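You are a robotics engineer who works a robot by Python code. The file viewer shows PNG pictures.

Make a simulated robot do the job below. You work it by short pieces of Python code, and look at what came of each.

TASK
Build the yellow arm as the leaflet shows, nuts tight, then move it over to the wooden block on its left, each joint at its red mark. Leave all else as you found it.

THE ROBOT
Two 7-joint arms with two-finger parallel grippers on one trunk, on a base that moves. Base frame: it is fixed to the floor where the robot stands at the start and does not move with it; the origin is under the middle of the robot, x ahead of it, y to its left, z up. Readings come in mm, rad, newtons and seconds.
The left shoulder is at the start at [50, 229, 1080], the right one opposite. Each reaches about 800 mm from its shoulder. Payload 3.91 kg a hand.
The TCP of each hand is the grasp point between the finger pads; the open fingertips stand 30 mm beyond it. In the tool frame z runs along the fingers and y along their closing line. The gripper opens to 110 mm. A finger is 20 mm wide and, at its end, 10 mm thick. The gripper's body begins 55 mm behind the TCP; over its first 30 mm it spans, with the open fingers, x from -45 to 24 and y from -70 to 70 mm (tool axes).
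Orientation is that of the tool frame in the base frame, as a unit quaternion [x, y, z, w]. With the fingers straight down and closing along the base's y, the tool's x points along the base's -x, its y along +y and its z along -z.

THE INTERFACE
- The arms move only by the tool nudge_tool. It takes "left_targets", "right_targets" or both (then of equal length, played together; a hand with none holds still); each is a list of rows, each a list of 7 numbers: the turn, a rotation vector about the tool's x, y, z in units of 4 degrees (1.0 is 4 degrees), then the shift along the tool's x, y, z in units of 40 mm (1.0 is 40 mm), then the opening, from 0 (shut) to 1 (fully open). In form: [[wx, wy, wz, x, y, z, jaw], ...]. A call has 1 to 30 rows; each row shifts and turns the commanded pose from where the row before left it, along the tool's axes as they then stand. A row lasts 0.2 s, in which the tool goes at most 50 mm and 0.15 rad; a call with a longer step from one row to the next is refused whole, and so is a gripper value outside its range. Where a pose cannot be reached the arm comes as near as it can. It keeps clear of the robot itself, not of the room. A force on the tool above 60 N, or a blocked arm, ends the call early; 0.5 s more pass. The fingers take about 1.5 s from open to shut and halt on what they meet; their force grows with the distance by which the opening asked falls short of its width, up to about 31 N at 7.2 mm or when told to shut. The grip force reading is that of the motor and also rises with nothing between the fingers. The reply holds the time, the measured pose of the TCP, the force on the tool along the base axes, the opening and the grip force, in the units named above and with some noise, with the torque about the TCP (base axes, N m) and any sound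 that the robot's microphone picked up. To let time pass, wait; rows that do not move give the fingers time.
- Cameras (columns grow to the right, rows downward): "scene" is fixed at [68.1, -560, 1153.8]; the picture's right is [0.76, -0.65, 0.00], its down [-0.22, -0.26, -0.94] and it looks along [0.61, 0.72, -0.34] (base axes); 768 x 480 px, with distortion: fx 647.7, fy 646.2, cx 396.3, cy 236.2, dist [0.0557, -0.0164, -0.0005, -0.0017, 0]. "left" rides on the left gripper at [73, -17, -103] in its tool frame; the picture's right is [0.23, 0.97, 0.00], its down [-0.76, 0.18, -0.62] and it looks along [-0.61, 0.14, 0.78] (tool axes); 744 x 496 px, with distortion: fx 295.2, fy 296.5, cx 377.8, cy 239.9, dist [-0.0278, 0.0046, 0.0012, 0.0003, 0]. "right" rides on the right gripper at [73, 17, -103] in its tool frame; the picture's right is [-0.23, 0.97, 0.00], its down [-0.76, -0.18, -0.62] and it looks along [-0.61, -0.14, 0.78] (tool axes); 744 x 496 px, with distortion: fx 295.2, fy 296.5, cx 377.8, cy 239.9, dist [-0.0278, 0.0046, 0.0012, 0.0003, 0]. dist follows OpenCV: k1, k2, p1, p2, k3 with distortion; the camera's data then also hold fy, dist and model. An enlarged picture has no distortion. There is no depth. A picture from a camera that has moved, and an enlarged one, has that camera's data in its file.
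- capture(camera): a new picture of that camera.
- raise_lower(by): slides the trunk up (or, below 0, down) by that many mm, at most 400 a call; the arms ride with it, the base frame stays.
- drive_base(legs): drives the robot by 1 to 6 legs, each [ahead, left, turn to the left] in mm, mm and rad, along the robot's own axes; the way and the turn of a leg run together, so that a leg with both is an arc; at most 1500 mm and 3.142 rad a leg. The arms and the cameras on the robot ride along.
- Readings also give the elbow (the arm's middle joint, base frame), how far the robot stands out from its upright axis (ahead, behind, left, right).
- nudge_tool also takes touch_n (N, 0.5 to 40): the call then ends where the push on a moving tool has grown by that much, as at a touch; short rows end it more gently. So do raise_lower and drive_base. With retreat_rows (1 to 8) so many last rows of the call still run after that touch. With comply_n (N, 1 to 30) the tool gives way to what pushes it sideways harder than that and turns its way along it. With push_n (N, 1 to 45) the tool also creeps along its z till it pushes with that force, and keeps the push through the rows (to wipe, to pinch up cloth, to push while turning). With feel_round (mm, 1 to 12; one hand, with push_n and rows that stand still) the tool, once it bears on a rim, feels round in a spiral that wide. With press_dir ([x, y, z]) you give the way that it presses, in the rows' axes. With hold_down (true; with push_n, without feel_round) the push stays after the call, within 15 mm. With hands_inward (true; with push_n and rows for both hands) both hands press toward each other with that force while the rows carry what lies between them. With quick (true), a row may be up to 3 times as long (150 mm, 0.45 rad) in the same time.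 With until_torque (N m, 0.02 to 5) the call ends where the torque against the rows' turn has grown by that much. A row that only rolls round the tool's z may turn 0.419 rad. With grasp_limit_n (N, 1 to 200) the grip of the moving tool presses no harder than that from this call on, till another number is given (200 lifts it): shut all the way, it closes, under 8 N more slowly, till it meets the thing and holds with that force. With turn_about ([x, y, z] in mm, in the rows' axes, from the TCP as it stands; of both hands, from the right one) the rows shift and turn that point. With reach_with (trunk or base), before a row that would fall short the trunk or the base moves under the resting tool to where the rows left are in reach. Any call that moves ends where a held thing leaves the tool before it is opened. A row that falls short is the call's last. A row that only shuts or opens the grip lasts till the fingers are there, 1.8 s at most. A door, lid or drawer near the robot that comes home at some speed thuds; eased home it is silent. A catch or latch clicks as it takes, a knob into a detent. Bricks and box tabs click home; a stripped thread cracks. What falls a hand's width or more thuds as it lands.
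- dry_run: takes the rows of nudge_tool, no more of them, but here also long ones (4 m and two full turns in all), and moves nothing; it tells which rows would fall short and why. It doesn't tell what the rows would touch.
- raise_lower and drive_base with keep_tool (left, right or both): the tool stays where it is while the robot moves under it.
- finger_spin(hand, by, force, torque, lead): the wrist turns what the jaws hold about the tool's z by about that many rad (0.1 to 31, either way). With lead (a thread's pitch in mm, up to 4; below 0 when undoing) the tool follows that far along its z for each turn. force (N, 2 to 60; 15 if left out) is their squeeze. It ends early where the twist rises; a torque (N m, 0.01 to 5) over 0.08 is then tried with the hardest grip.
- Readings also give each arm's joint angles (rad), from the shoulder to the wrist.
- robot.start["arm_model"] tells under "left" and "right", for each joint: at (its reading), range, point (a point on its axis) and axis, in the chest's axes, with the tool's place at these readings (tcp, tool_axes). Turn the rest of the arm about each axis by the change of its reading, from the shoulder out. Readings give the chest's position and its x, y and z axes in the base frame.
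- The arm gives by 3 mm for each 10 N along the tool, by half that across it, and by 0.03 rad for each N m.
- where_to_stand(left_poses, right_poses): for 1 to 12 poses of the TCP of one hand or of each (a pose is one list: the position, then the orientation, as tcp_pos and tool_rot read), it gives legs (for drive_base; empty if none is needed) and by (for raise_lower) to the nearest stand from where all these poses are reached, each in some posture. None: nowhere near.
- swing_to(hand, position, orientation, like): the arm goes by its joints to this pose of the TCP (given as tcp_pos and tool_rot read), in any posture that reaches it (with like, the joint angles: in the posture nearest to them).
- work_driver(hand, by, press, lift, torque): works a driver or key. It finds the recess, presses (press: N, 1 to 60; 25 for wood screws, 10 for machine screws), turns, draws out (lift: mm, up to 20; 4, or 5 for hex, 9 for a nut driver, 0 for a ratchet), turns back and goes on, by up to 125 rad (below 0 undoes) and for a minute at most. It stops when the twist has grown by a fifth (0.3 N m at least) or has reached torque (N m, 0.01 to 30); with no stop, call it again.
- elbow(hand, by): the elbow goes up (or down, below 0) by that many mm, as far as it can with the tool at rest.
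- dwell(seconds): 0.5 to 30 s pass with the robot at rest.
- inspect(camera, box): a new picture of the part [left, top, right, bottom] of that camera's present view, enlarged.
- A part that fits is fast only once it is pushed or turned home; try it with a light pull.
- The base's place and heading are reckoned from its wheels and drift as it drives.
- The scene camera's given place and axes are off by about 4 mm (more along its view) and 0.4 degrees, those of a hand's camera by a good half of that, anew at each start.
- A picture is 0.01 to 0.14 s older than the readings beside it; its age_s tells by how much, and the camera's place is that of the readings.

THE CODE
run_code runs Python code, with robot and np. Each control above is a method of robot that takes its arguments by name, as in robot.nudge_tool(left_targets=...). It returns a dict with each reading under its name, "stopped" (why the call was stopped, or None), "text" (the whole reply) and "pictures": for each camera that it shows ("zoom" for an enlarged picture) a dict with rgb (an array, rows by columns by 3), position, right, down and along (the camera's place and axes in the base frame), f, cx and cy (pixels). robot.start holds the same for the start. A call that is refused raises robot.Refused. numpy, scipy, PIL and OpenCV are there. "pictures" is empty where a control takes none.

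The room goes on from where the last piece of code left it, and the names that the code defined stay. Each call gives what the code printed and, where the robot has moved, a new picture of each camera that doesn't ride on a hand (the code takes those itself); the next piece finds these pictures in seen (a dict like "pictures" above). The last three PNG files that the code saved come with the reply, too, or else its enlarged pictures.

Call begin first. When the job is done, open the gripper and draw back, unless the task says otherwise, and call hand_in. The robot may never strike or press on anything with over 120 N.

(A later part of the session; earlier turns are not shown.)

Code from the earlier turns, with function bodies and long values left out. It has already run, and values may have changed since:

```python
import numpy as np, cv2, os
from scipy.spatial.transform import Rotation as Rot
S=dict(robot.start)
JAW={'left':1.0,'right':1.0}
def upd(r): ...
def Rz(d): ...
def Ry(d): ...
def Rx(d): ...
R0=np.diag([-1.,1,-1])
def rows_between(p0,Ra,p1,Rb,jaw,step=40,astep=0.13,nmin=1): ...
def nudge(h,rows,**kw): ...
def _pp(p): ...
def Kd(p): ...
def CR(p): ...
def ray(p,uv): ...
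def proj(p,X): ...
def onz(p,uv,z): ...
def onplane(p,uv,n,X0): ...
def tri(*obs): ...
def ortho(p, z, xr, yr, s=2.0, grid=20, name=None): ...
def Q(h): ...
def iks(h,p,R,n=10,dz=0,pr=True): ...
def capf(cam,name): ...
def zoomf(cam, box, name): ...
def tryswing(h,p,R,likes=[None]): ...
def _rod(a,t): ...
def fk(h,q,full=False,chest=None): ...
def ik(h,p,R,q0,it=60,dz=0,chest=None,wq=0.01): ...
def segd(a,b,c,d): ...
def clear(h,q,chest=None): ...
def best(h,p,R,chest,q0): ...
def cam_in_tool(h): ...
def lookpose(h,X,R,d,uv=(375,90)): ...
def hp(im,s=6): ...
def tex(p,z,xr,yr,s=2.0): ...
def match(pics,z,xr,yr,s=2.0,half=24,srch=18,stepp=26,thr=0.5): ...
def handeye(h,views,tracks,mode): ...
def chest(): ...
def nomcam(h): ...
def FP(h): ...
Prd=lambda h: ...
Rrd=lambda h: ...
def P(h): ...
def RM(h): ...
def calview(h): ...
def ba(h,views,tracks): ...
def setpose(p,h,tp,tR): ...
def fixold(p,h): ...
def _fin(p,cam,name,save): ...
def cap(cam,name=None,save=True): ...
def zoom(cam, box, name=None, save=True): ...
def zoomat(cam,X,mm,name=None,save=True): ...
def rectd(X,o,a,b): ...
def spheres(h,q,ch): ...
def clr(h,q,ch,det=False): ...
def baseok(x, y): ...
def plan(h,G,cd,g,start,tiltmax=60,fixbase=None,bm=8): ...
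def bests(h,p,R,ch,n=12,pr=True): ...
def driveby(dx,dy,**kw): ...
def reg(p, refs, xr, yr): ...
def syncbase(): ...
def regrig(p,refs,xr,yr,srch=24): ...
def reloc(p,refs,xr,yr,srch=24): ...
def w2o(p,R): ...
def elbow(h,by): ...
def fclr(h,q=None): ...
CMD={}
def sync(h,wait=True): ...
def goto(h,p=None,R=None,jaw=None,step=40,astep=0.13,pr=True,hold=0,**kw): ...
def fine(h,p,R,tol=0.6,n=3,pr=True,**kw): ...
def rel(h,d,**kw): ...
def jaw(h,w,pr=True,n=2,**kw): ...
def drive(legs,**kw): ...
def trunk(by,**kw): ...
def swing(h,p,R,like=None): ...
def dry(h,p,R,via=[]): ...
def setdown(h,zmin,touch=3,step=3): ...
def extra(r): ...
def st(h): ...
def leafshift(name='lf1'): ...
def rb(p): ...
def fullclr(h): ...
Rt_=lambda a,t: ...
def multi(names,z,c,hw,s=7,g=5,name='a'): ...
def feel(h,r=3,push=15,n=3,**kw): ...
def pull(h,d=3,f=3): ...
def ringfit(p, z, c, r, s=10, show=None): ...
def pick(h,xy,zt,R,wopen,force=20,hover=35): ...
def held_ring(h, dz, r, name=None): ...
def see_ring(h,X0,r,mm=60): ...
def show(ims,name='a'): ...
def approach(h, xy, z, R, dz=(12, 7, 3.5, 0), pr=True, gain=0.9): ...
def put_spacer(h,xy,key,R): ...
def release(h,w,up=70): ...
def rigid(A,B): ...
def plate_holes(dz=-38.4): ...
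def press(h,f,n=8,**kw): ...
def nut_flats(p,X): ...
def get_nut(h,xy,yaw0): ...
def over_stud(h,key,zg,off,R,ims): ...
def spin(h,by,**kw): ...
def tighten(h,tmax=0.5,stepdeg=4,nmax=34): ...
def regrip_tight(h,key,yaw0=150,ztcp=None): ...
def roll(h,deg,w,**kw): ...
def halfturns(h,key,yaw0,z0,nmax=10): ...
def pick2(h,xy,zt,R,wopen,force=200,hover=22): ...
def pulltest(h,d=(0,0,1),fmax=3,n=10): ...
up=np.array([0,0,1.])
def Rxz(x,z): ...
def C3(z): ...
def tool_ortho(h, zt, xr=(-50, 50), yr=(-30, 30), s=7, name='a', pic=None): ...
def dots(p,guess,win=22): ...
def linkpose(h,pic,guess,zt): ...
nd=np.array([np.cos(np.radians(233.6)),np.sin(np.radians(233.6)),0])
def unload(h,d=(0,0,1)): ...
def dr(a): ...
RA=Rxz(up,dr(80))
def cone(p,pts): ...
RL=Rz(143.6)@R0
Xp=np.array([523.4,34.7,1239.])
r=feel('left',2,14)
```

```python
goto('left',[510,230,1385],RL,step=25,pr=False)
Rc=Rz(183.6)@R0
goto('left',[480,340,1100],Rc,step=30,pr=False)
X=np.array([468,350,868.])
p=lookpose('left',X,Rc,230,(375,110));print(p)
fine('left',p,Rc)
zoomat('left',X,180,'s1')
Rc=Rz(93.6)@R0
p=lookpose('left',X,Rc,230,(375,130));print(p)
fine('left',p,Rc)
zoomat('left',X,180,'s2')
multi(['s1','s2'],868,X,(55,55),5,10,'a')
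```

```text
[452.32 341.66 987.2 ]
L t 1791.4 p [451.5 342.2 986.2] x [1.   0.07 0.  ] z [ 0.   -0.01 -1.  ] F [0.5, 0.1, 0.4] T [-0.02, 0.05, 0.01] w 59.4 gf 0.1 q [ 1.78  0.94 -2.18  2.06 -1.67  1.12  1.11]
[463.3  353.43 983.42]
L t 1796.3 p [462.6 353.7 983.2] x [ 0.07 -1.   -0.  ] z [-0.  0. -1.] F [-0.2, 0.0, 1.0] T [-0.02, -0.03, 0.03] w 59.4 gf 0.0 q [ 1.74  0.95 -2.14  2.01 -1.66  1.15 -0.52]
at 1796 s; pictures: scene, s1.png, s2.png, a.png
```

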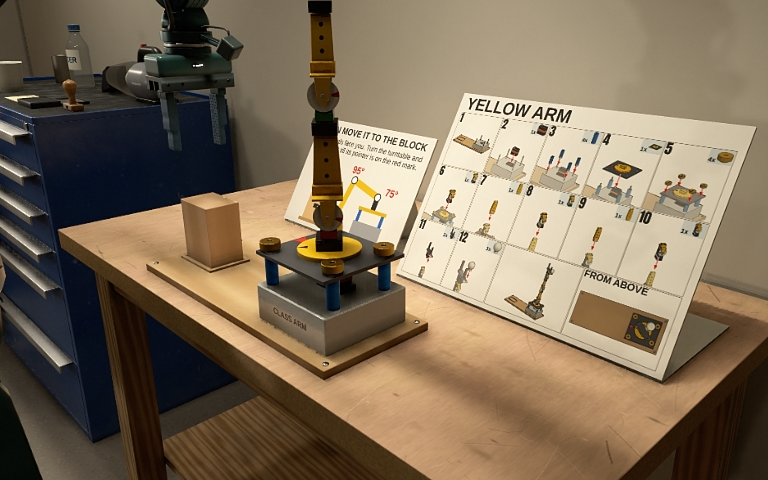

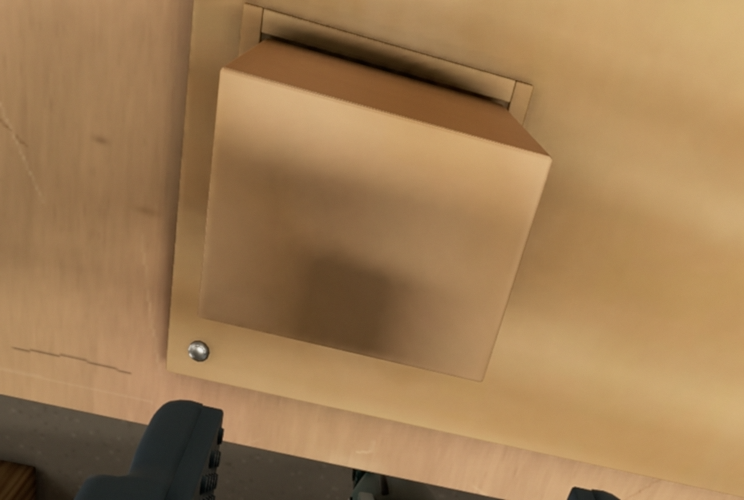

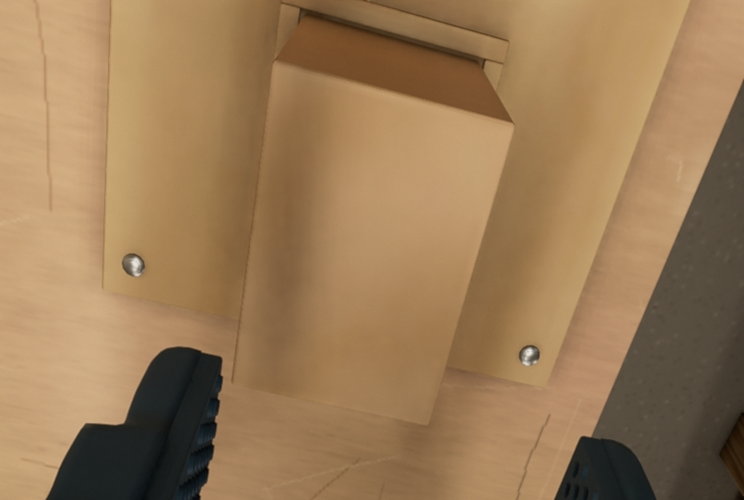

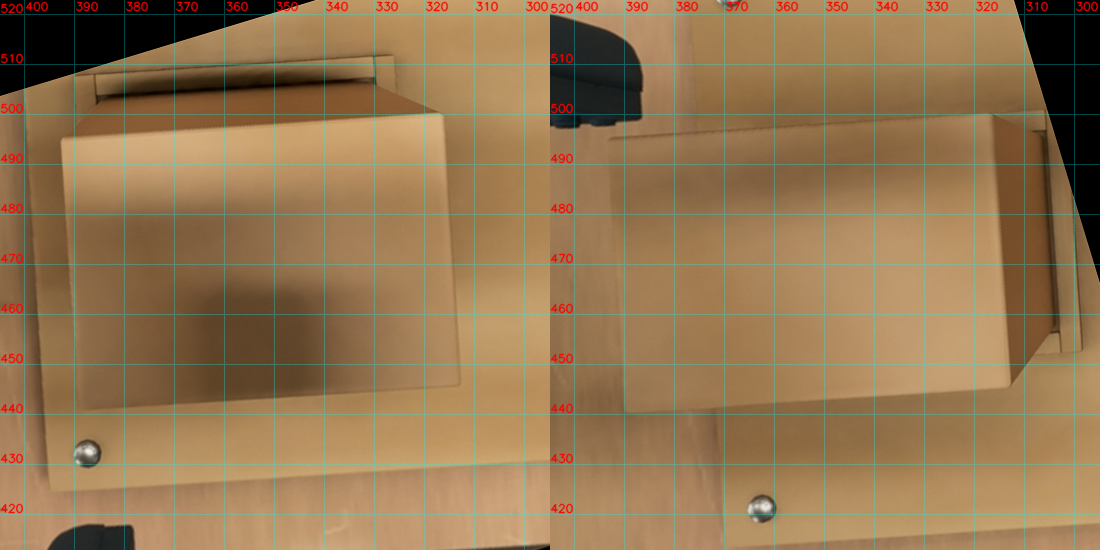

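```python
goto('left',[450,420,1150],Rz(150)@R0,step=30,pr=False)
C=np.array([490.0,59.1])
RA2=Rxz(up,dr(65))
for nm,z in (('hb',1191),('hg',1059),('hr',919)):
    X=C3(z)+23*nd
    p=X-dr(65)*85+[0,0,-15 if z>1000 else 30]
    dry('right',p,RA2)
    if nm=='hb':
        goto('right',p,RA2,step=20,jaw=60/110)
    else: goto('right',p,RA2,step=20)
    zoomat('right',X+[0,0,5],110,nm)
```

```text
2 every row is in reach
R t 1799.9 p [ 439.9  -36.7 1176.3] x [ 0. -0.  1.] z [ 0.42  0.91 -0.  ] F [-0.4, -0.8, -0.1] T [0.0, -0.01, 0.0] w 59.4 gf 0.1 q [ 1.02  1.51 -1.46  2.44  0.81  0.27 -2.76]
2 every row is in reach
R t 1801.6 p [ 440.4  -35.8 1043.1] x [0. 0. 1.] z [ 0.42  0.91 -0.  ] F [-0.4, -1.4, 1.1] T [0.0, 0.01, 0.0] w 59.4 gf 0.0 q [ 0.62  1.29 -1.45  2.15  0.74  0.48 -3.03]
2 every row is in reach
R t 1803.1 p [439.9 -35.2 948.7] x [ 0. -0.  1.] z [0.42 0.91 0.  ] F [-0.1, 0.1, 0.8] T [0.0, -0.01, 0.0] w 59.4 gf 0.0 q [ 0.35  1.09 -1.3   1.85  0.5   0.61 -2.95]
at 1803 s; pictures: scene, hb.png, hg.png, hr.png
```

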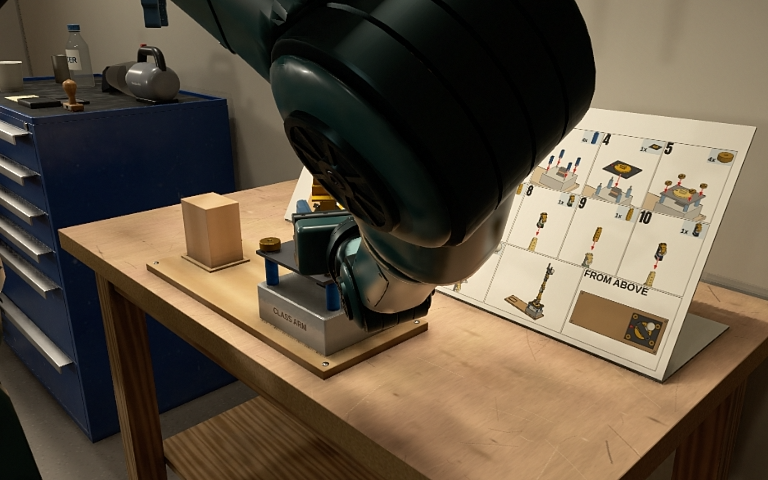

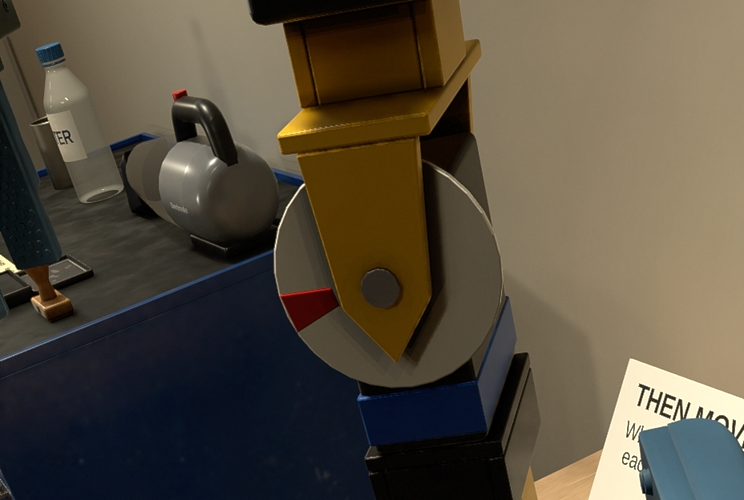

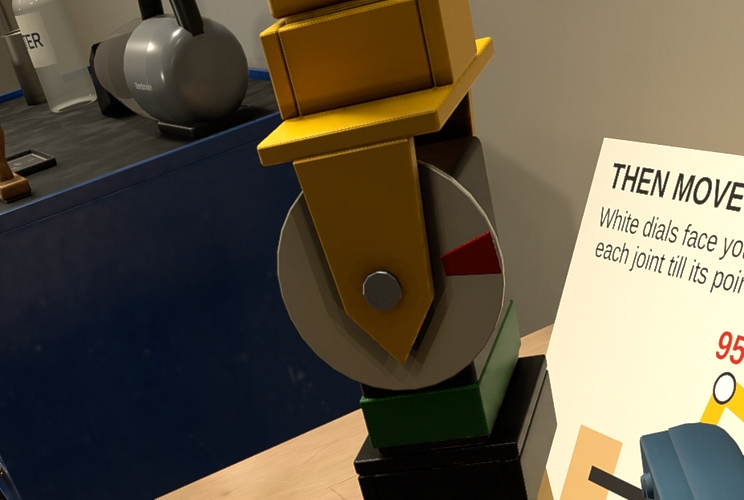

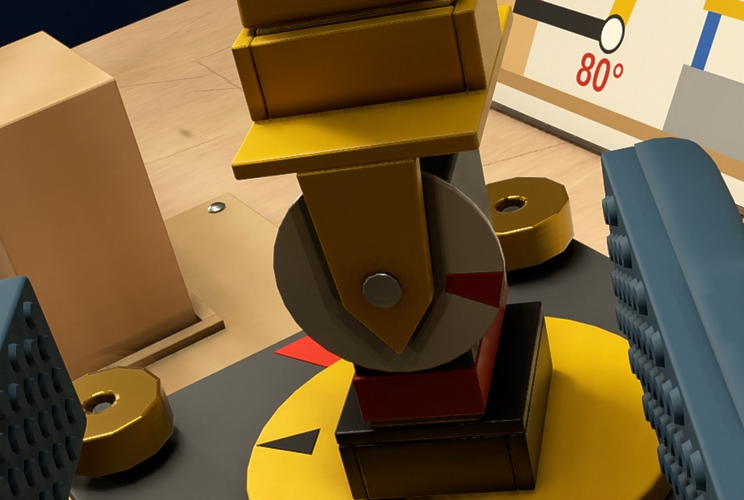

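```python
def uz(pic,uv,off,az=143.6):
    a_=dr(az);n_=dr(az+90);X=onplane(pic,uv,n_,C3(0)+off*n_);return np.array([(X-C3(0))@a_,X[2]])
def ang(v): return np.degrees(np.arctan2(-v[0],-v[1]))   # 0 = down, + = pointer swung to the back
D={'hb':dict(pin=(378,288),tip=(398,362),m=[(281,296),(298,332)],mi=[(330,289),(338,308)]),
   'hg':dict(pin=(380,290),tip=(404,364),m=[(490,232),(501,273)],mi=[(441,256),(446,275)]),
   'hr':dict(pin=(380,290),tip=(399,353),m=[(503,272),(498,307)],mi=[(448,275),(446,292)])}
for k,d in D.items():
    pin=uz(k,d['pin'],23);tip=uz(k,d['tip'],21);mo=[uz(k,x,17) for x in d['m']];mi=[uz(k,x,17) for x in d['mi']]
    print(k,'pin',pin.round(1),'tip',tip.round(1),'ptr',ang(tip-pin).round(1),'mark',[ang(x-pin).round(1) for x in mo],[ang(o-i).round(1) for o,i in zip(mo,mi)],[np.linalg.norm(x-pin).round(1) for x in mo])
st('right')
```

```text
hb pin [   0.6 1191.3] tip [   0.9 1178.7] ptr -1.4 mark [np.float64(-87.8), np.float64(-68.0)] [np.float64(-91.3), np.float64(-70.2)] [np.float64(18.0), np.float64(18.2)]
hg pin [   0.6 1059. ] tip [   0.3 1046.3] ptr 1.4 mark [np.float64(102.7), np.float64(82.2)] [np.float64(105.3), np.float64(82.8)] [np.float64(17.5), np.float64(17.8)]
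hr pin [  0.6 917.8] tip [  0.6 904.9] ptr -0.1 mark [np.float64(82.1), np.float64(62.0)] [np.float64(87.1), np.float64(65.0)] [np.float64(17.9), np.float64(18.1)]
R t 1803.1 p [439.9 -35.2 948.7] x [ 0. -0.  1.] z [0.42 0.91 0.  ] F [-0.1, 0.1, 0.8] T [0.0, -0.01, 0.0] w 59.4 gf 0.0 q [ 0.35  1.09 -1.3   1.85  0.5   0.61 -2.95]
at 1803 s; pictures: none, as the robot has not moved
```

```python
HR,HG,HB=917.8,1059.0,1191.3
def tt(az,d=12,z=995): return C3(z)-dr(az)*d,Rxz(up,dr(az))
for az in (143.6,120,93.8): print(az);iks('right',*tt(az),8)
pa,Ra=tt(112,95)
dry('right',*tt(93.8),via=[(np.array([450,-50,1000]),RA2),(pa,Ra),tt(112),tt(143.6)])
```

```text
143.6
   [ 1.16  0.23 -1.86  0.69 -0.17  1.89 -2.15] margin 0.12 elbow [ 424.43 -180.67 1150.4 ]
   [ 1.33  0.11 -2.47  0.68  0.33  1.91 -2.37] margin 0.10 elbow [ 440.77 -151.24 1188.1 ]
   [ 0.9   0.21 -1.07  0.7  -0.81  2.01 -1.9 ] margin 0.00 elbow [ 392.47 -176.92 1094.57]
120
   [ 1.11  0.56 -1.76  1.18 -0.1   1.36 -2.12] margin 0.64 elbow [ 393.62 -278.8  1152.95]
   [ 0.44  0.05 -0.09  1.18 -1.48  1.98 -1.53] margin 0.03 elbow [ 292.24 -148.37 1004.29]
   [ 0.67  0.47 -0.92  1.18 -0.76  1.53 -1.75] margin 0.47 elbow [ 335.33 -259.29 1062.18]
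93.8
   [ 0.98  0.81 -1.68  1.58  0.08  0.82 -2.3 ] margin 0.70 elbow [ 341.53 -344.44 1148.04]
   [ 0.25  0.49 -0.51  1.58 -1.03  1.14 -1.57] margin 0.87 elbow [ 234.62 -276.24 1011.48]
   [ 0.14  0.17 -0.12  1.58 -1.4   1.46 -1.44] margin 0.54 elbow [ 207.26 -190.8   976.6 ]
   [ 0.43  0.68 -0.85  1.58 -0.7   0.95 -1.75] margin 0.93 elbow [ 267.57 -319.6  1053.54]
11 every row is in reach
at 1803 s; pictures: scene
```

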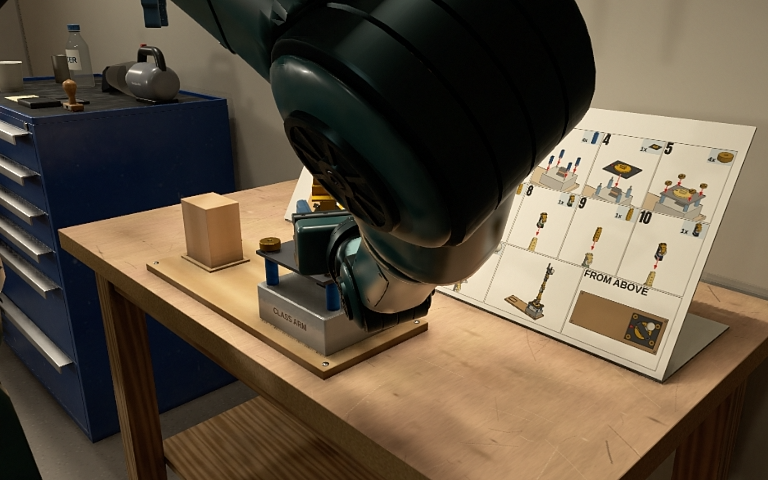

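```python
goto('right',[450,-55,1000],RA2,step=20,pr=False)
goto('right',pa,Ra,step=20,astep=0.08)
goto('right',*tt(112,45),step=10,jaw=70/110,touch_n=4)
def arc(h,fn,a0,a1,da=2.5,**kw):
    n=max(1,int(np.ceil(abs(a1-a0)/da)));p0,Ra_=CMD.get(h) or FP(h);rows=[]
    for t in np.linspace(a0,a1,n+1)[1:]:
        p1,Rb_=fn(t);rows+=rows_between(p0,Ra_,p1,Rb_,JAW[h],step=45,astep=0.14);p0,Ra_=p1,Rb_
    r=nudge(h,rows+[[0,0,0,0,0,0,float(JAW[h])]]*kw.pop('hold',0),**kw)
    CMD[h]=FP(h) if (r['stopped'] or 'out of reach' in r['text'] or 'comply_n' in kw) else (p0,Ra_)
    st(h);return r
goto('right',*tt(112,12),step=6,touch_n=3)
arc('right',tt,112,143.6,3,touch_n=3)
cap('right','r1')
```

```text
R t 1806.8 p [525.6 -29.1 995.7] x [0.01 0.   1.  ] z [-0.38  0.93  0.  ] F [0.5, -0.3, 1.0] T [0.02, 0.0, 0.01] w 59.4 gf 0.1 q [ 0.96  0.72 -1.48  1.13 -0.24  1.46 -2.04]
R t 1809.3 p [507.4  17.8 995.1] x [0.01 0.   1.  ] z [-0.38  0.93 -0.  ] F [-0.1, -0.5, -0.1] T [0.03, 0.05, 0.01] w 69.9 gf 0.2 q [ 0.93  0.69 -1.47  1.25 -0.26  1.31 -2.02]
R t 1810.9 p [493.8  48.8 995.4] x [0.01 0.   1.  ] z [-0.38  0.93  0.  ] F [-0.2, -0.5, 0.1] T [-0.02, -0.01, 0.01] w 69.9 gf 0.0 q [ 0.92  0.66 -1.47  1.32 -0.28  1.22 -2.  ]
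R t 1813.6 p [499.1  52.5 992.8] x [0. 0. 1.] z [-0.8  0.6  0. ] F [0.5, -0.1, -0.7] T [0.03, -0.01, -0.05] w 69.9 gf 0.0 q [ 1.06  0.26 -1.58  0.7  -0.4   1.91 -2.05]
at 1814 s; pictures: scene, r1.png
```

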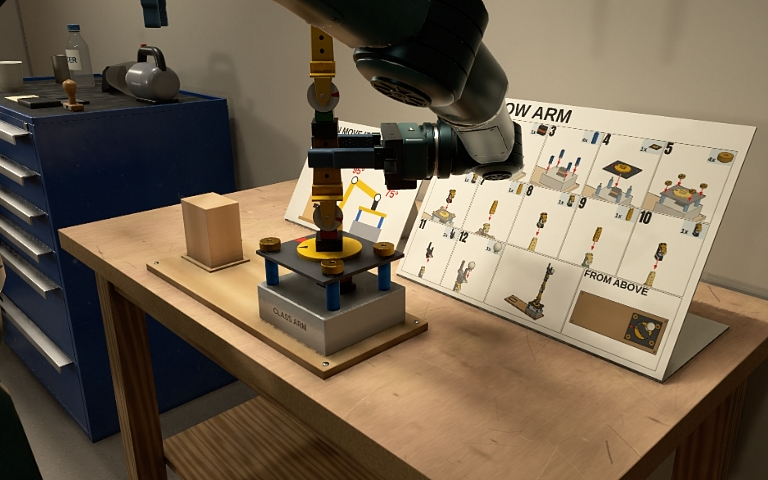

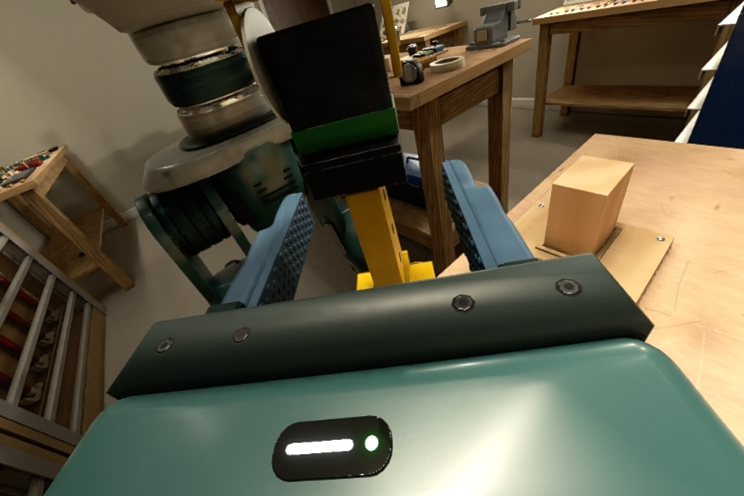

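```python
fine('right',*tt(143.5))
jaw('right',25,pr=False)
jaw('right',0,grasp_limit_n=200,n=3)
arc('right',tt,143.5,133.5,1.5,hold=2)
print(S['right_mean force'],S['right_wrist_torque'])
zoomat('scene',C3(885),130,'a')
```

```text
R t 1815.8 p [498.6  51.9 994.5] x [ 0. -0.  1.] z [-0.8  0.6  0. ] F [0.2, 1.0, -0.5] T [0.01, 0.0, -0.03] w 69.9 gf 0.0 q [ 1.06  0.26 -1.57  0.72 -0.4   1.9  -2.05]
R t 1820.2 p [499.3  51.6 994.7] x [0. 0. 1.] z [-0.8  0.6  0. ] F [1.9, 2.4, 0.2] T [0.01, 0.03, -0.05] w 12.9 gf 31.5 q [ 1.07  0.26 -1.57  0.71 -0.4   1.9  -2.05]
R t 1822.1 p [497.8  50.6 995.1] x [ 0. -0.  1.] z [-0.69  0.72  0.  ] F [2.3, 1.0, 0.4] T [0.01, -0.02, 0.12] w 12.9 gf 31.1 q [ 1.03  0.41 -1.53  0.93 -0.37  1.69 -2.01]
[2.35, 2.06, 0.89] [0.01, -0.02, 0.12]
at 1822 s; pictures: scene, a.png
```

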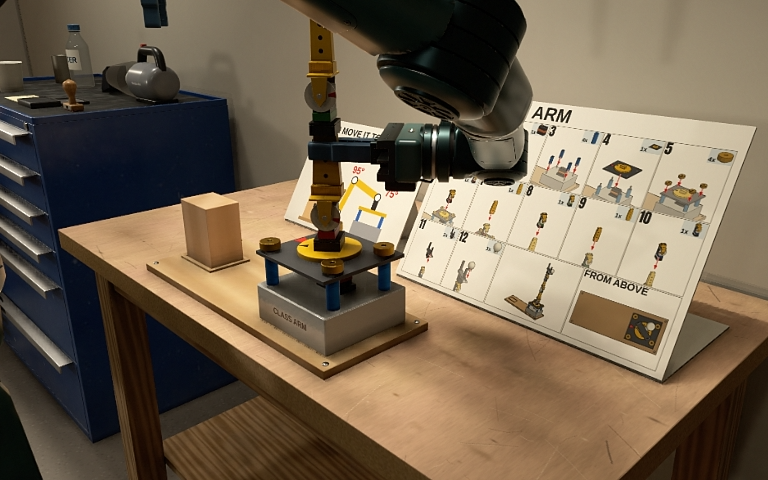

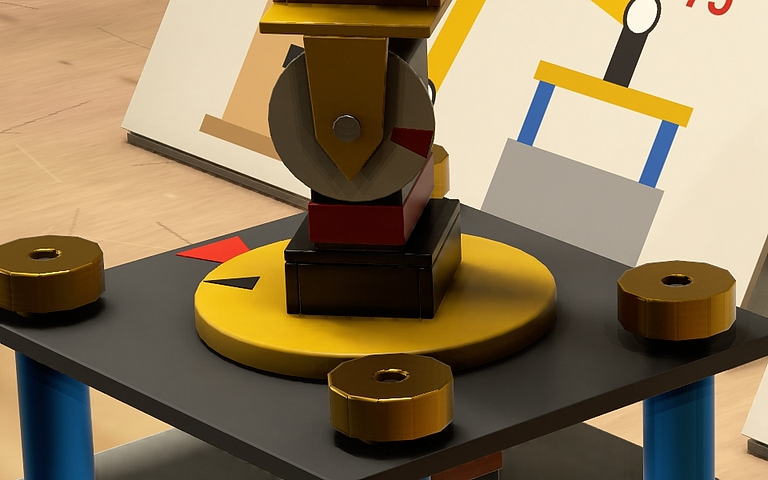

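```python
for a0,a1 in ((133.5,120),(120,106),(106,93.7)):
    arc('right',tt,a0,a1,1.5,hold=2)
    if S['stopped'] or np.linalg.norm(S['right_mean force'])>12: break
a,b=FP('right');print(np.degrees(np.arctan2(b[1,2],b[0,2])))
zoomat('scene',C3(885),130,'a')
cap('right','r1')
```

```text
R t 1824.4 p [495.9  48.6 996.7] x [ 0. -0.  1.] z [-0.51  0.86  0.  ] F [0.7, 2.5, 3.3] T [-0.02, -0.01, 0.1] w 12.9 gf 31.5 q [ 0.98  0.58 -1.51  1.18 -0.29  1.39 -2.  ]
R t 1826.9 p [493.2  47.3 996.8] x [ 0. -0.  1.] z [-0.28  0.96  0.  ] F [0.3, 3.3, -0.1] T [0.03, -0.01, 0.11] w 12.9 gf 30.6 q [ 0.88  0.72 -1.44  1.41 -0.25  1.09 -2.03]
R t 1829.2 p [490.9  47.2 997.1] x [ 0. -0.  1.] z [-0.06  1.    0.  ] F [1.8, 0.7, -0.1] T [0.04, -0.02, 0.12] w 12.9 gf 30.8 q [ 0.78  0.82 -1.4   1.59 -0.16  0.82 -2.12]
93.69287271368331
at 1829 s; pictures: scene, a.png, r1.png
```

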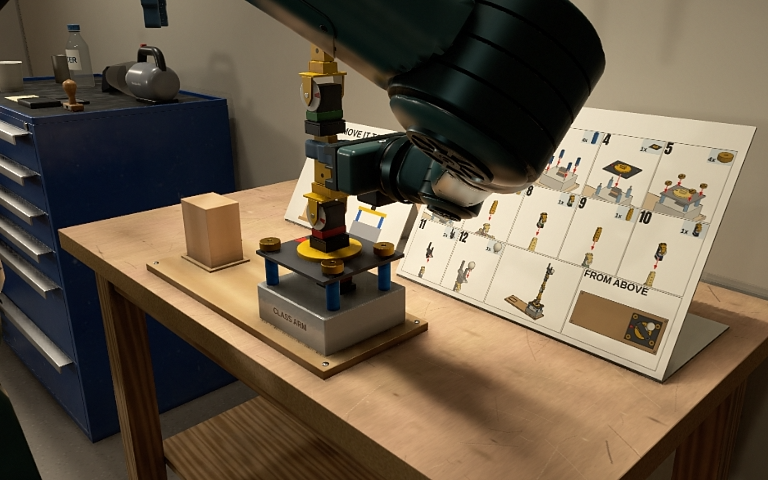

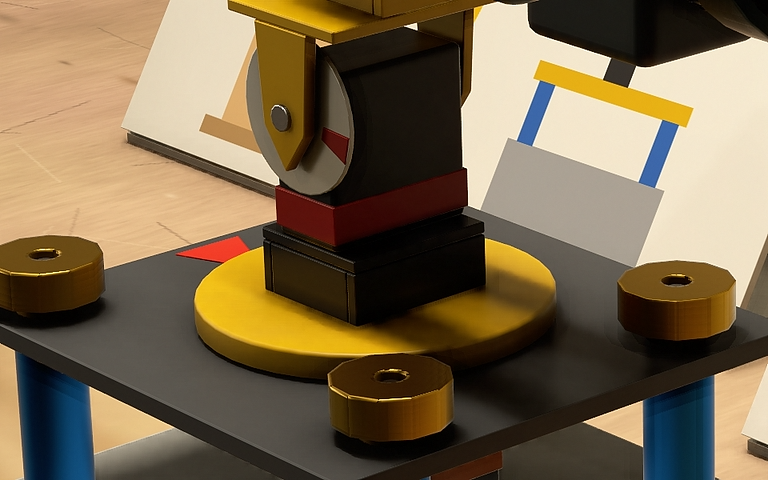

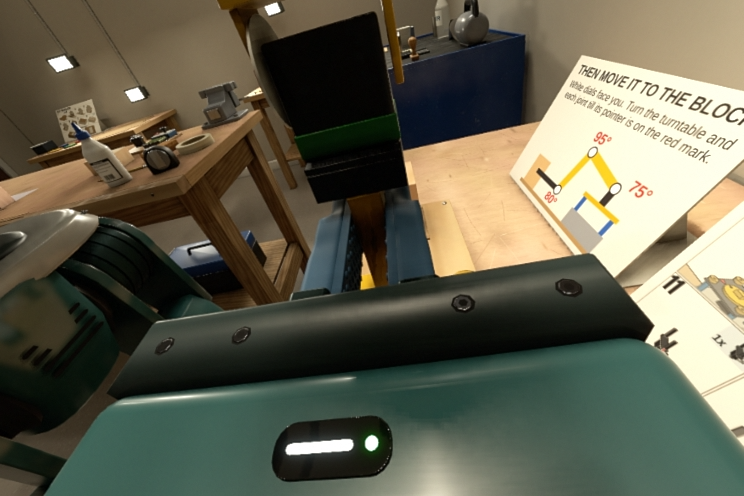

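```python
AZ=93.75;ua=dr(AZ);na=dr(AZ+90)
Rc=Rz(183.7)@R0
goto('left',[455,260,1050],Rc,step=30,pr=False)
fine('left',[455,185,1000],Rc,step=20)
cap('left','l1')
Xm=C3(872)+ua*30
zoomat('left',Xm,90,'s1')
ortho('s1',873.5,(455,520),(60,120),10,5,'a')
st('right')
```

```text
L t 1832.6 p [454.8 185.2 999.7] x [ 1.    0.07 -0.  ] z [-0.  0. -1.] F [-0.3, 0.2, -0.9] T [-0.04, -0.06, -0.01] w 59.4 gf 0.0 q [ 1.74  0.45 -2.06  1.97 -1.58  1.14  1.49]
R t 1832.6 p [490.7  46.9 996.1] x [-0.   -0.01  1.  ] z [-0.06  1.    0.01] F [1.4, 2.0, 0.1] T [0.12, -0.07, 0.03] w 12.9 gf 31.3 q [ 0.78  0.82 -1.4   1.59 -0.16  0.82 -2.12]
at 1833 s; pictures: scene, l1.png, s1.png, a.png
```

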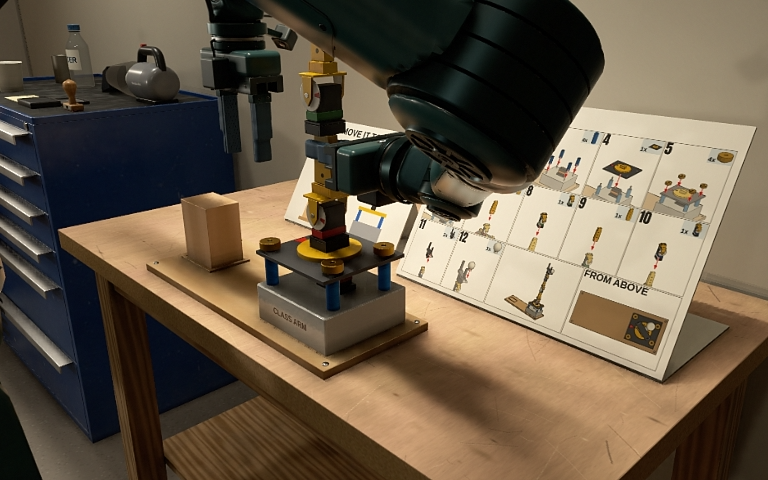

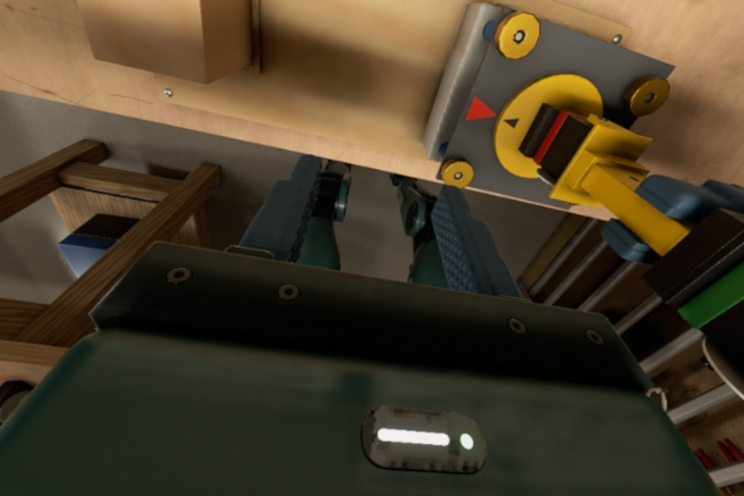

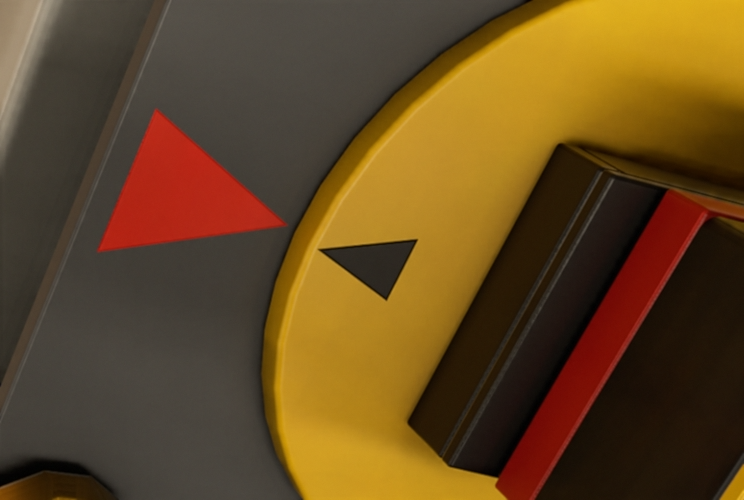

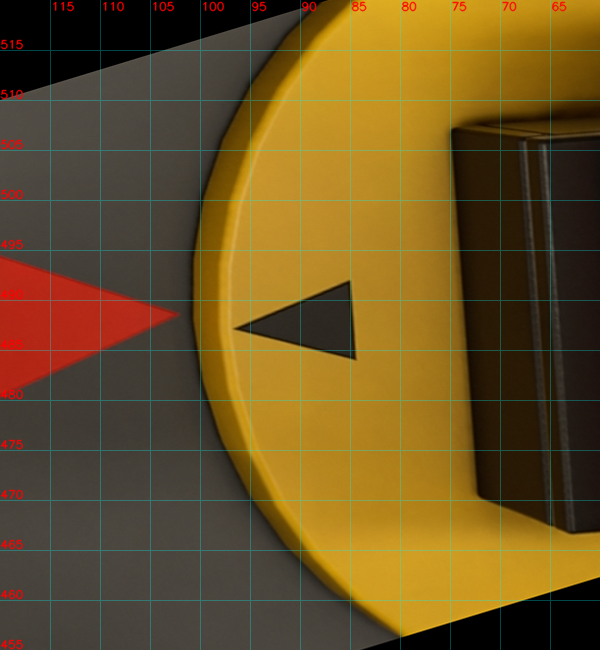

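```python
goto('left',[450,240,1150],Rc,step=30,pr=False)
goto('left',[450,220,1385],Rc,step=30)
Xf=C3(1325)+43*na;print(Xf)
fine('left',[Xf[0],Xf[1],1385],Rc,step=20)
cap('left','l1')
zoomat('left',C3(1300)+20*na,170,'s1')
ortho('s1',1325,(430,550),(20,100),7,5,'a')
st('right')
```

```text
L t 1836.3 p [ 450.5  219.6 1385.7] x [ 1.    0.07 -0.  ] z [-0.  0. -1.] F [-0.1, 0.0, 0.6] T [-0.01, -0.01, -0.01] w 59.4 gf 0.0 q [ 2.37  0.52 -1.64  1.59 -0.86  1.87  1.16]
[ 447.09   56.29 1325.  ]
L t 1839.5 p [ 447.5   56.2 1385.3] x [ 1.    0.07 -0.  ] z [-0.  0. -1.] F [0.0, -0.5, 0.3] T [-0.02, 0.01, -0.01] w 59.4 gf 0.1 q [ 2.36  0.05 -1.61  1.27 -0.81  1.79  1.3 ]
R t 1839.5 p [491.   46.9 995.9] x [-0. -0.  1.] z [-0.06  1.    0.  ] F [2.1, 1.7, 0.2] T [0.08, -0.05, 0.04] w 12.9 gf 31.2 q [ 0.78  0.82 -1.4   1.59 -0.16  0.82 -2.12]
at 1840 s; pictures: scene, l1.png, s1.png, a.png
```

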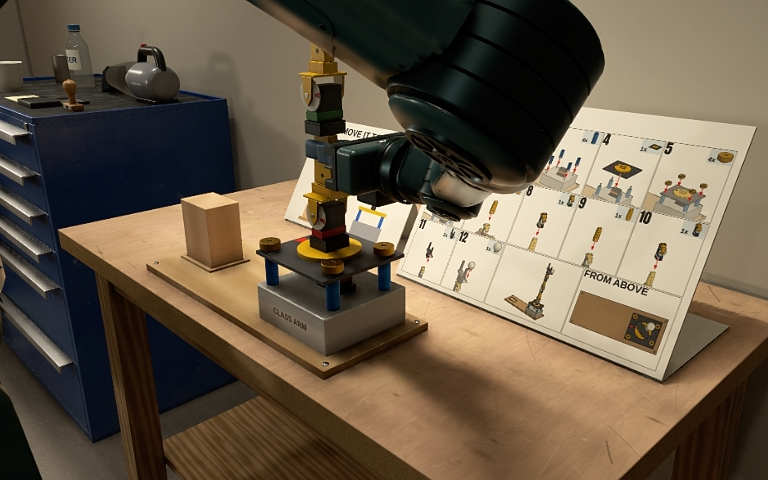

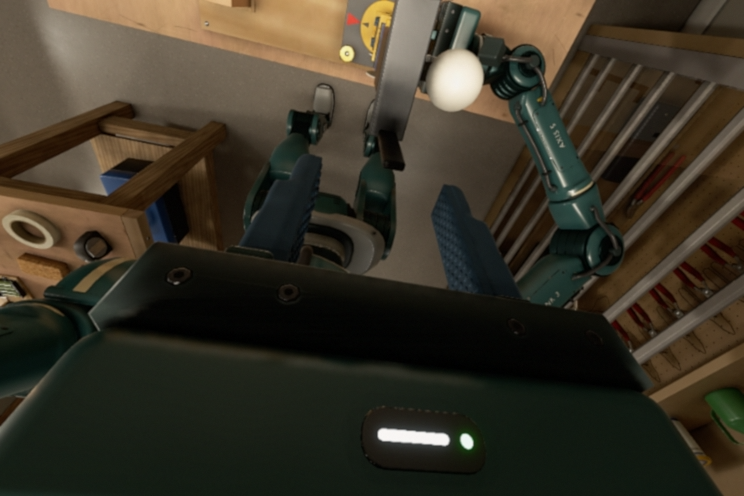

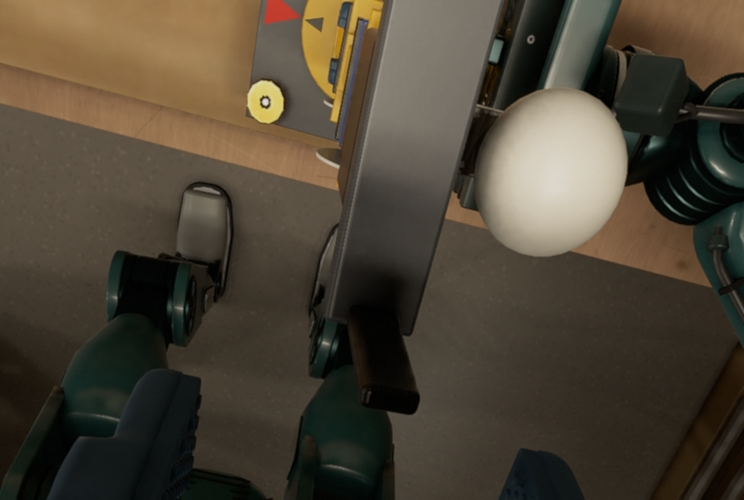

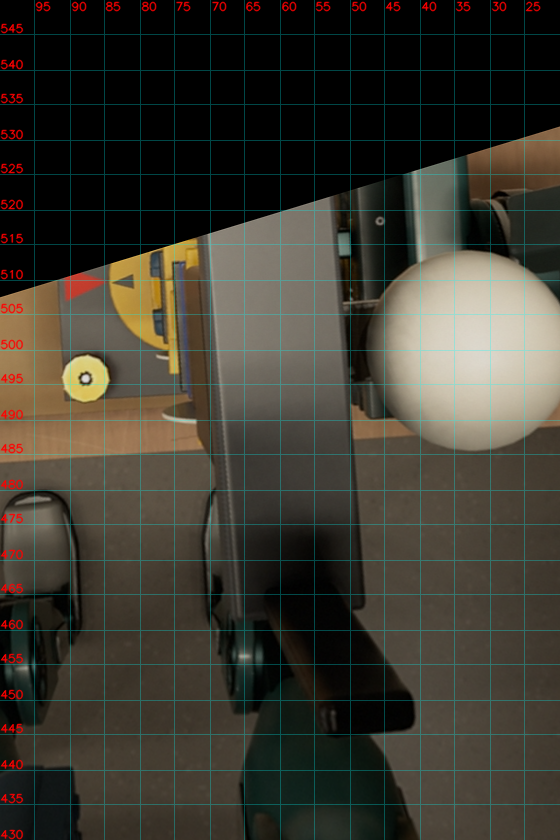

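```python
def un(X): d=np.array(X)-C3(0);return np.array([d@ua,d@na,X[2]]).round(1)
for nm,uv,z in [('bar f',(327,318),1269.5),('bar b',(413,334),1269.5),('bar f2',(392,0),1269.5),('bar b2',(502,0),1269.5),('tip f',(361,398),1325),('tip b',(420,402),1325),('root f',(350,306),1269.5),('root b',(399,314),1269.5)]:
    print(nm,un(onz('s1',uv,z)))
o,v,s=cone('s1',[(552,88),(545,256),(475,176),(627,166)]);print('ball',un(o+v*20/s))
zoomat('scene',C3(1059),130,'a')
```

```text
bar f [   5.8   47.1 1269.5]
bar b [ -19.3   45.9 1269.5]
bar f2 [   6.8  -26.5 1269.5]
bar b2 [ -17.5  -32.2 1269.5]
tip f [  -2.5   43.9 1325. ]
tip b [ -15.9   41.8 1325. ]
root f [   0.2   42.3 1269.5]
root b [ -13.8   41.3 1269.5]
ball [ -45.6    0.5 1255.2]
at 1840 s; pictures: a.png
```

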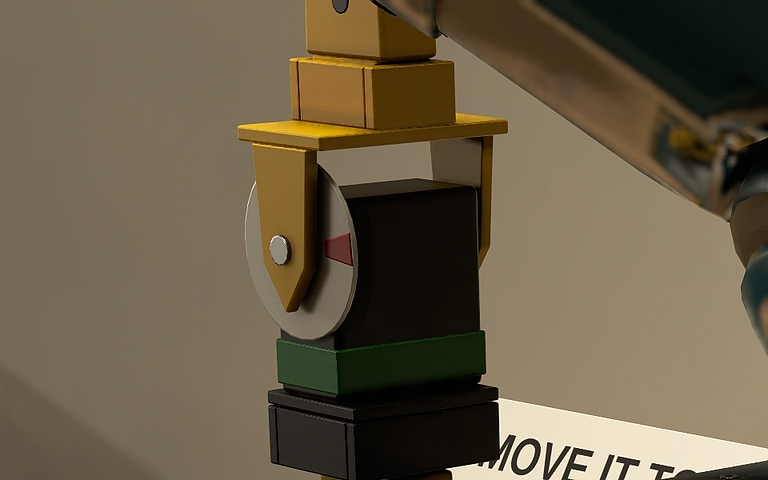

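```python
def tilt(phi): return Rot.from_rotvec(np.radians(phi)*np.cross(up,ua)).as_matrix()
def uv2(a): return np.sin(np.radians(a))*ua+np.cos(np.radians(a))*up
Rc=Rz(183.9)@R0
def hinges(r,g):
    Gp=C3(HR)+141.2*uv2(r);Bp=Gp+132.3*uv2(r+g);return Gp,Bp
def lh(r,g,b,d=116.7):
    Gp,Bp=hinges(r,g);ph=r+g+b
    return Bp+d*uv2(ph)+42.5*na,tilt(ph)@Rc
r0,g0_,b0=-0.7,0,-1.8
print(lh(r0,g0_,b0)[0],un(lh(r0,g0_,b0)[0]))
via=[lh(r0,g,b0+(-80-b0)*g/100) for g in (0,20,40,60,80)]
dry('left',*lh(r0,100,-80),via=via)
goto('left',*lh(r0,g0_,b0,175),step=10,jaw=40/110)
goto('left',*lh(r0,g0_,b0,130),step=6,touch_n=2)
fine('left',*lh(r0,g0_,b0),step=4)
a,b=FP('left');zoomat('left',a+b@[0,0,10],110,'s1')
```

```text
[ 448.14   47.91 1307.87] [  -8.4   42.5 1307.9]
6 every row is in reach
L t 1840.6 p [ 449.5   44.5 1365.5] x [ 1.    0.07 -0.  ] z [-0.    0.04 -1.  ] F [0.3, 0.2, -0.5] T [-0.01, -0.03, 0.01] w 39.6 gf 0.1 q [ 2.34  0.01 -1.63  1.27 -0.82  1.77  1.31]
L t 1842.7 p [ 448.7   46.8 1320.8] x [1.   0.07 0.  ] z [-0.    0.04 -1.  ] F [-0.3, 0.2, -0.8] T [0.01, 0.02, 0.01] w 39.6 gf 0.2 q [ 2.29  0.04 -1.67  1.41 -0.86  1.67  1.36]
L t 1845.4 p [ 449.6   47.7 1308.1] x [ 1.    0.07 -0.01] z [-0.01  0.05 -1.  ] F [0.1, -0.1, -0.2] T [0.02, -0.02, -0.02] w 39.6 gf 0.0 q [ 2.27  0.05 -1.68  1.44 -0.87  1.65  1.38]
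at 1845 s; pictures: scene, s1.png
```

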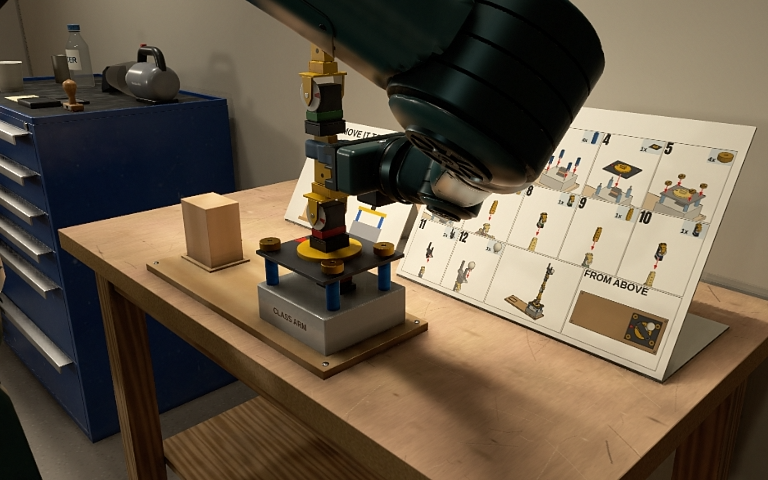

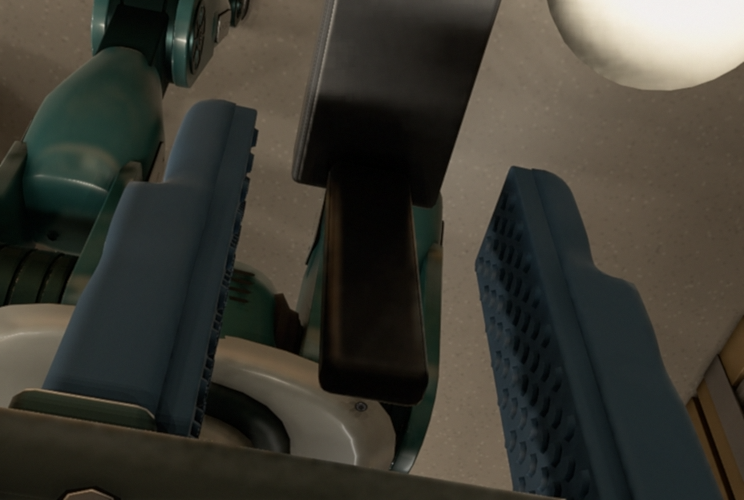

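```python
jaw('left',22,pr=False)
jaw('left',0,grasp_limit_n=200,n=3)
def rep():
    print('   L',S.get('left_mean force'),S['left_wrist_torque'],S['left_grip_width'],'R',S.get('right_mean force'),S['right_wrist_torque'],S['right_grip_width'],P('right').round(1))
rep()
off=P('left')-lh(r0,g0_,b0)[0];print(off)
def path1(g):
    p,R=lh(r0,g,b0+(-80-b0)*g/100);return p,R
arc('left',path1,0,10,1.5,hold=3);rep()
zoomat('scene',C3(1059),130,'a')
```

```text
L t 1848.0 p [ 448.9   48.4 1308.4] x [ 1.    0.07 -0.  ] z [-0.01  0.04 -1.  ] F [0.8, 1.0, -0.6] T [0.06, -0.04, -0.01] w 13.3 gf 30.8 q [ 2.27  0.05 -1.68  1.45 -0.87  1.65  1.38]
   L [0.63, 0.9, 0.09] [0.06, -0.04, -0.01] 13.3 R [2.42, 1.79, 0.08] [0.13, -0.08, -0.04] 12.9 [490.2  46.8 995.6]
[0.76 0.53 0.55]
L t 1850.1 p [ 446.6   75.8 1307.2] x [1.   0.07 0.  ] z [ 0.   -0.01 -1.  ] F [2.7, -2.4, 0.8] T [-0.34, -0.12, 0.01] w 13.3 gf 30.9 q [ 2.27  0.17 -1.67  1.57 -0.89  1.6   1.39]
   L [2.16, -2.19, 1.56] [-0.34, -0.12, 0.01] 13.3 R [1.81, 2.78, 0.29] [-0.05, -0.09, -0.08] 12.9 [489.6  48.  995.8]
at 1850 s; pictures: scene, a.png
```

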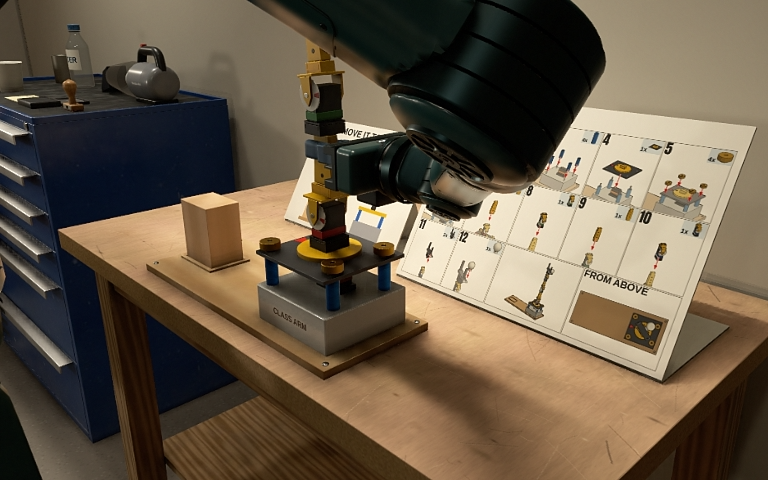

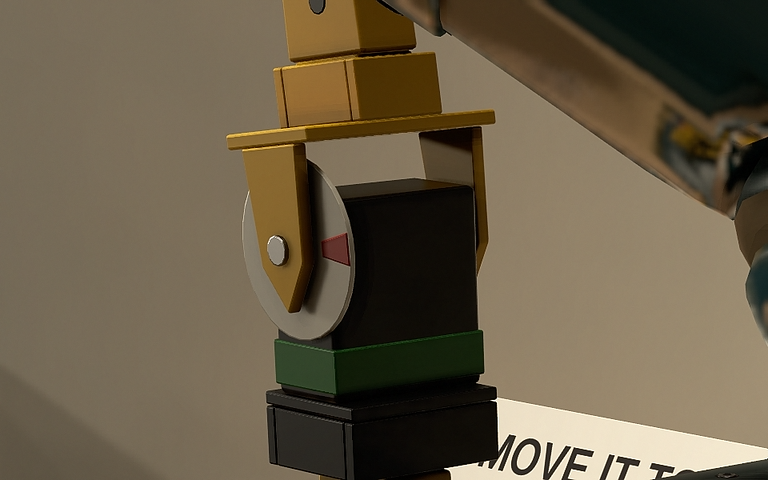

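```python
for a0,a1 in ((10,25),(25,45),(45,65),(65,85),(85,98)):
    arc('left',path1,a0,a1,2,hold=3);rep()
    if S['stopped'] or np.linalg.norm(S['left_mean force'])>12: break
zoomat('scene',C3(1059)+60*ua,260,'a')
cap('left','l1')
```

```text
L t 1852.4 p [ 444.   114.3 1297.8] x [ 1.    0.07 -0.  ] z [ 0.   -0.06 -1.  ] F [2.8, -1.5, 3.2] T [-0.26, -0.03, -0.01] w 13.3 gf 31.2 q [ 2.26  0.33 -1.69  1.71 -0.9   1.54  1.37]
   L [2.23, -0.86, 2.74] [-0.26, -0.03, -0.01] 13.3 R [1.94, 2.48, 0.48] [0.03, -0.11, -0.02] 12.9 [490.1  47.1 996.4]
L t 1855.1 p [ 441.   162.  1272.1] x [ 1.    0.08 -0.  ] z [ 0.01 -0.14 -0.99] F [4.0, -0.5, 2.1] T [-0.17, 0.0, 0.03] w 13.3 gf 31.0 q [ 2.22  0.53 -1.71  1.89 -0.95  1.46  1.35]
   L [3.55, -0.19, 1.88] [-0.17, 0.0, 0.03] 13.3 R [1.83, 2.05, 0.63] [-0.05, -0.15, 0.15] 12.9 [490.3  47.2 996.3]
L t 1857.8 p [ 438.7  198.  1232.7] x [ 1.    0.08 -0.01] z [ 0.01 -0.21 -0.98] F [3.2, 0.0, 1.8] T [-0.12, 0.07, 0.15] w 13.3 gf 31.0 q [ 2.14  0.71 -1.74  2.03 -1.03  1.37  1.3 ]
   L [3.26, 0.61, 1.72] [-0.12, 0.07, 0.15] 13.3 R [2.96, 2.25, 0.34] [0.0, -0.12, 0.24] 12.9 [490.5  47.  996.4]
L t 1860.5 p [ 437.2  218.5 1184.9] x [ 1.    0.08 -0.  ] z [ 0.02 -0.28 -0.96] F [3.0, 0.5, 1.5] T [-0.05, 0.05, 0.19] w 13.3 gf 30.5 q [ 2.06  0.83 -1.81  2.13 -1.13  1.25  1.25]
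   L [3.23, 0.78, 1.51] [-0.05, 0.05, 0.19] 13.3 R [2.62, 2.3, 0.36] [-0.02, -0.1, 0.36] 12.9 [489.4  47.2 995.5]
L t 1862.6 p [ 435.9  222.8 1153.9] x [ 1.    0.08 -0.  ] z [ 0.02 -0.32 -0.95] F [3.6, 0.4, 1.1] T [-0.07, 0.03, 0.09] w 13.3 gf 30.5 q [ 1.99  0.89 -1.84  2.17 -1.21  1.16  1.24]
   L [3.27, 0.81, 1.2] [-0.07, 0.03, 0.09] 13.3 R [3.02, 2.54, 0.12] [0.0, -0.12, 0.48] 12.9 [490.   46.8 996. ]
at 1863 s; pictures: scene, a.png, l1.png
```

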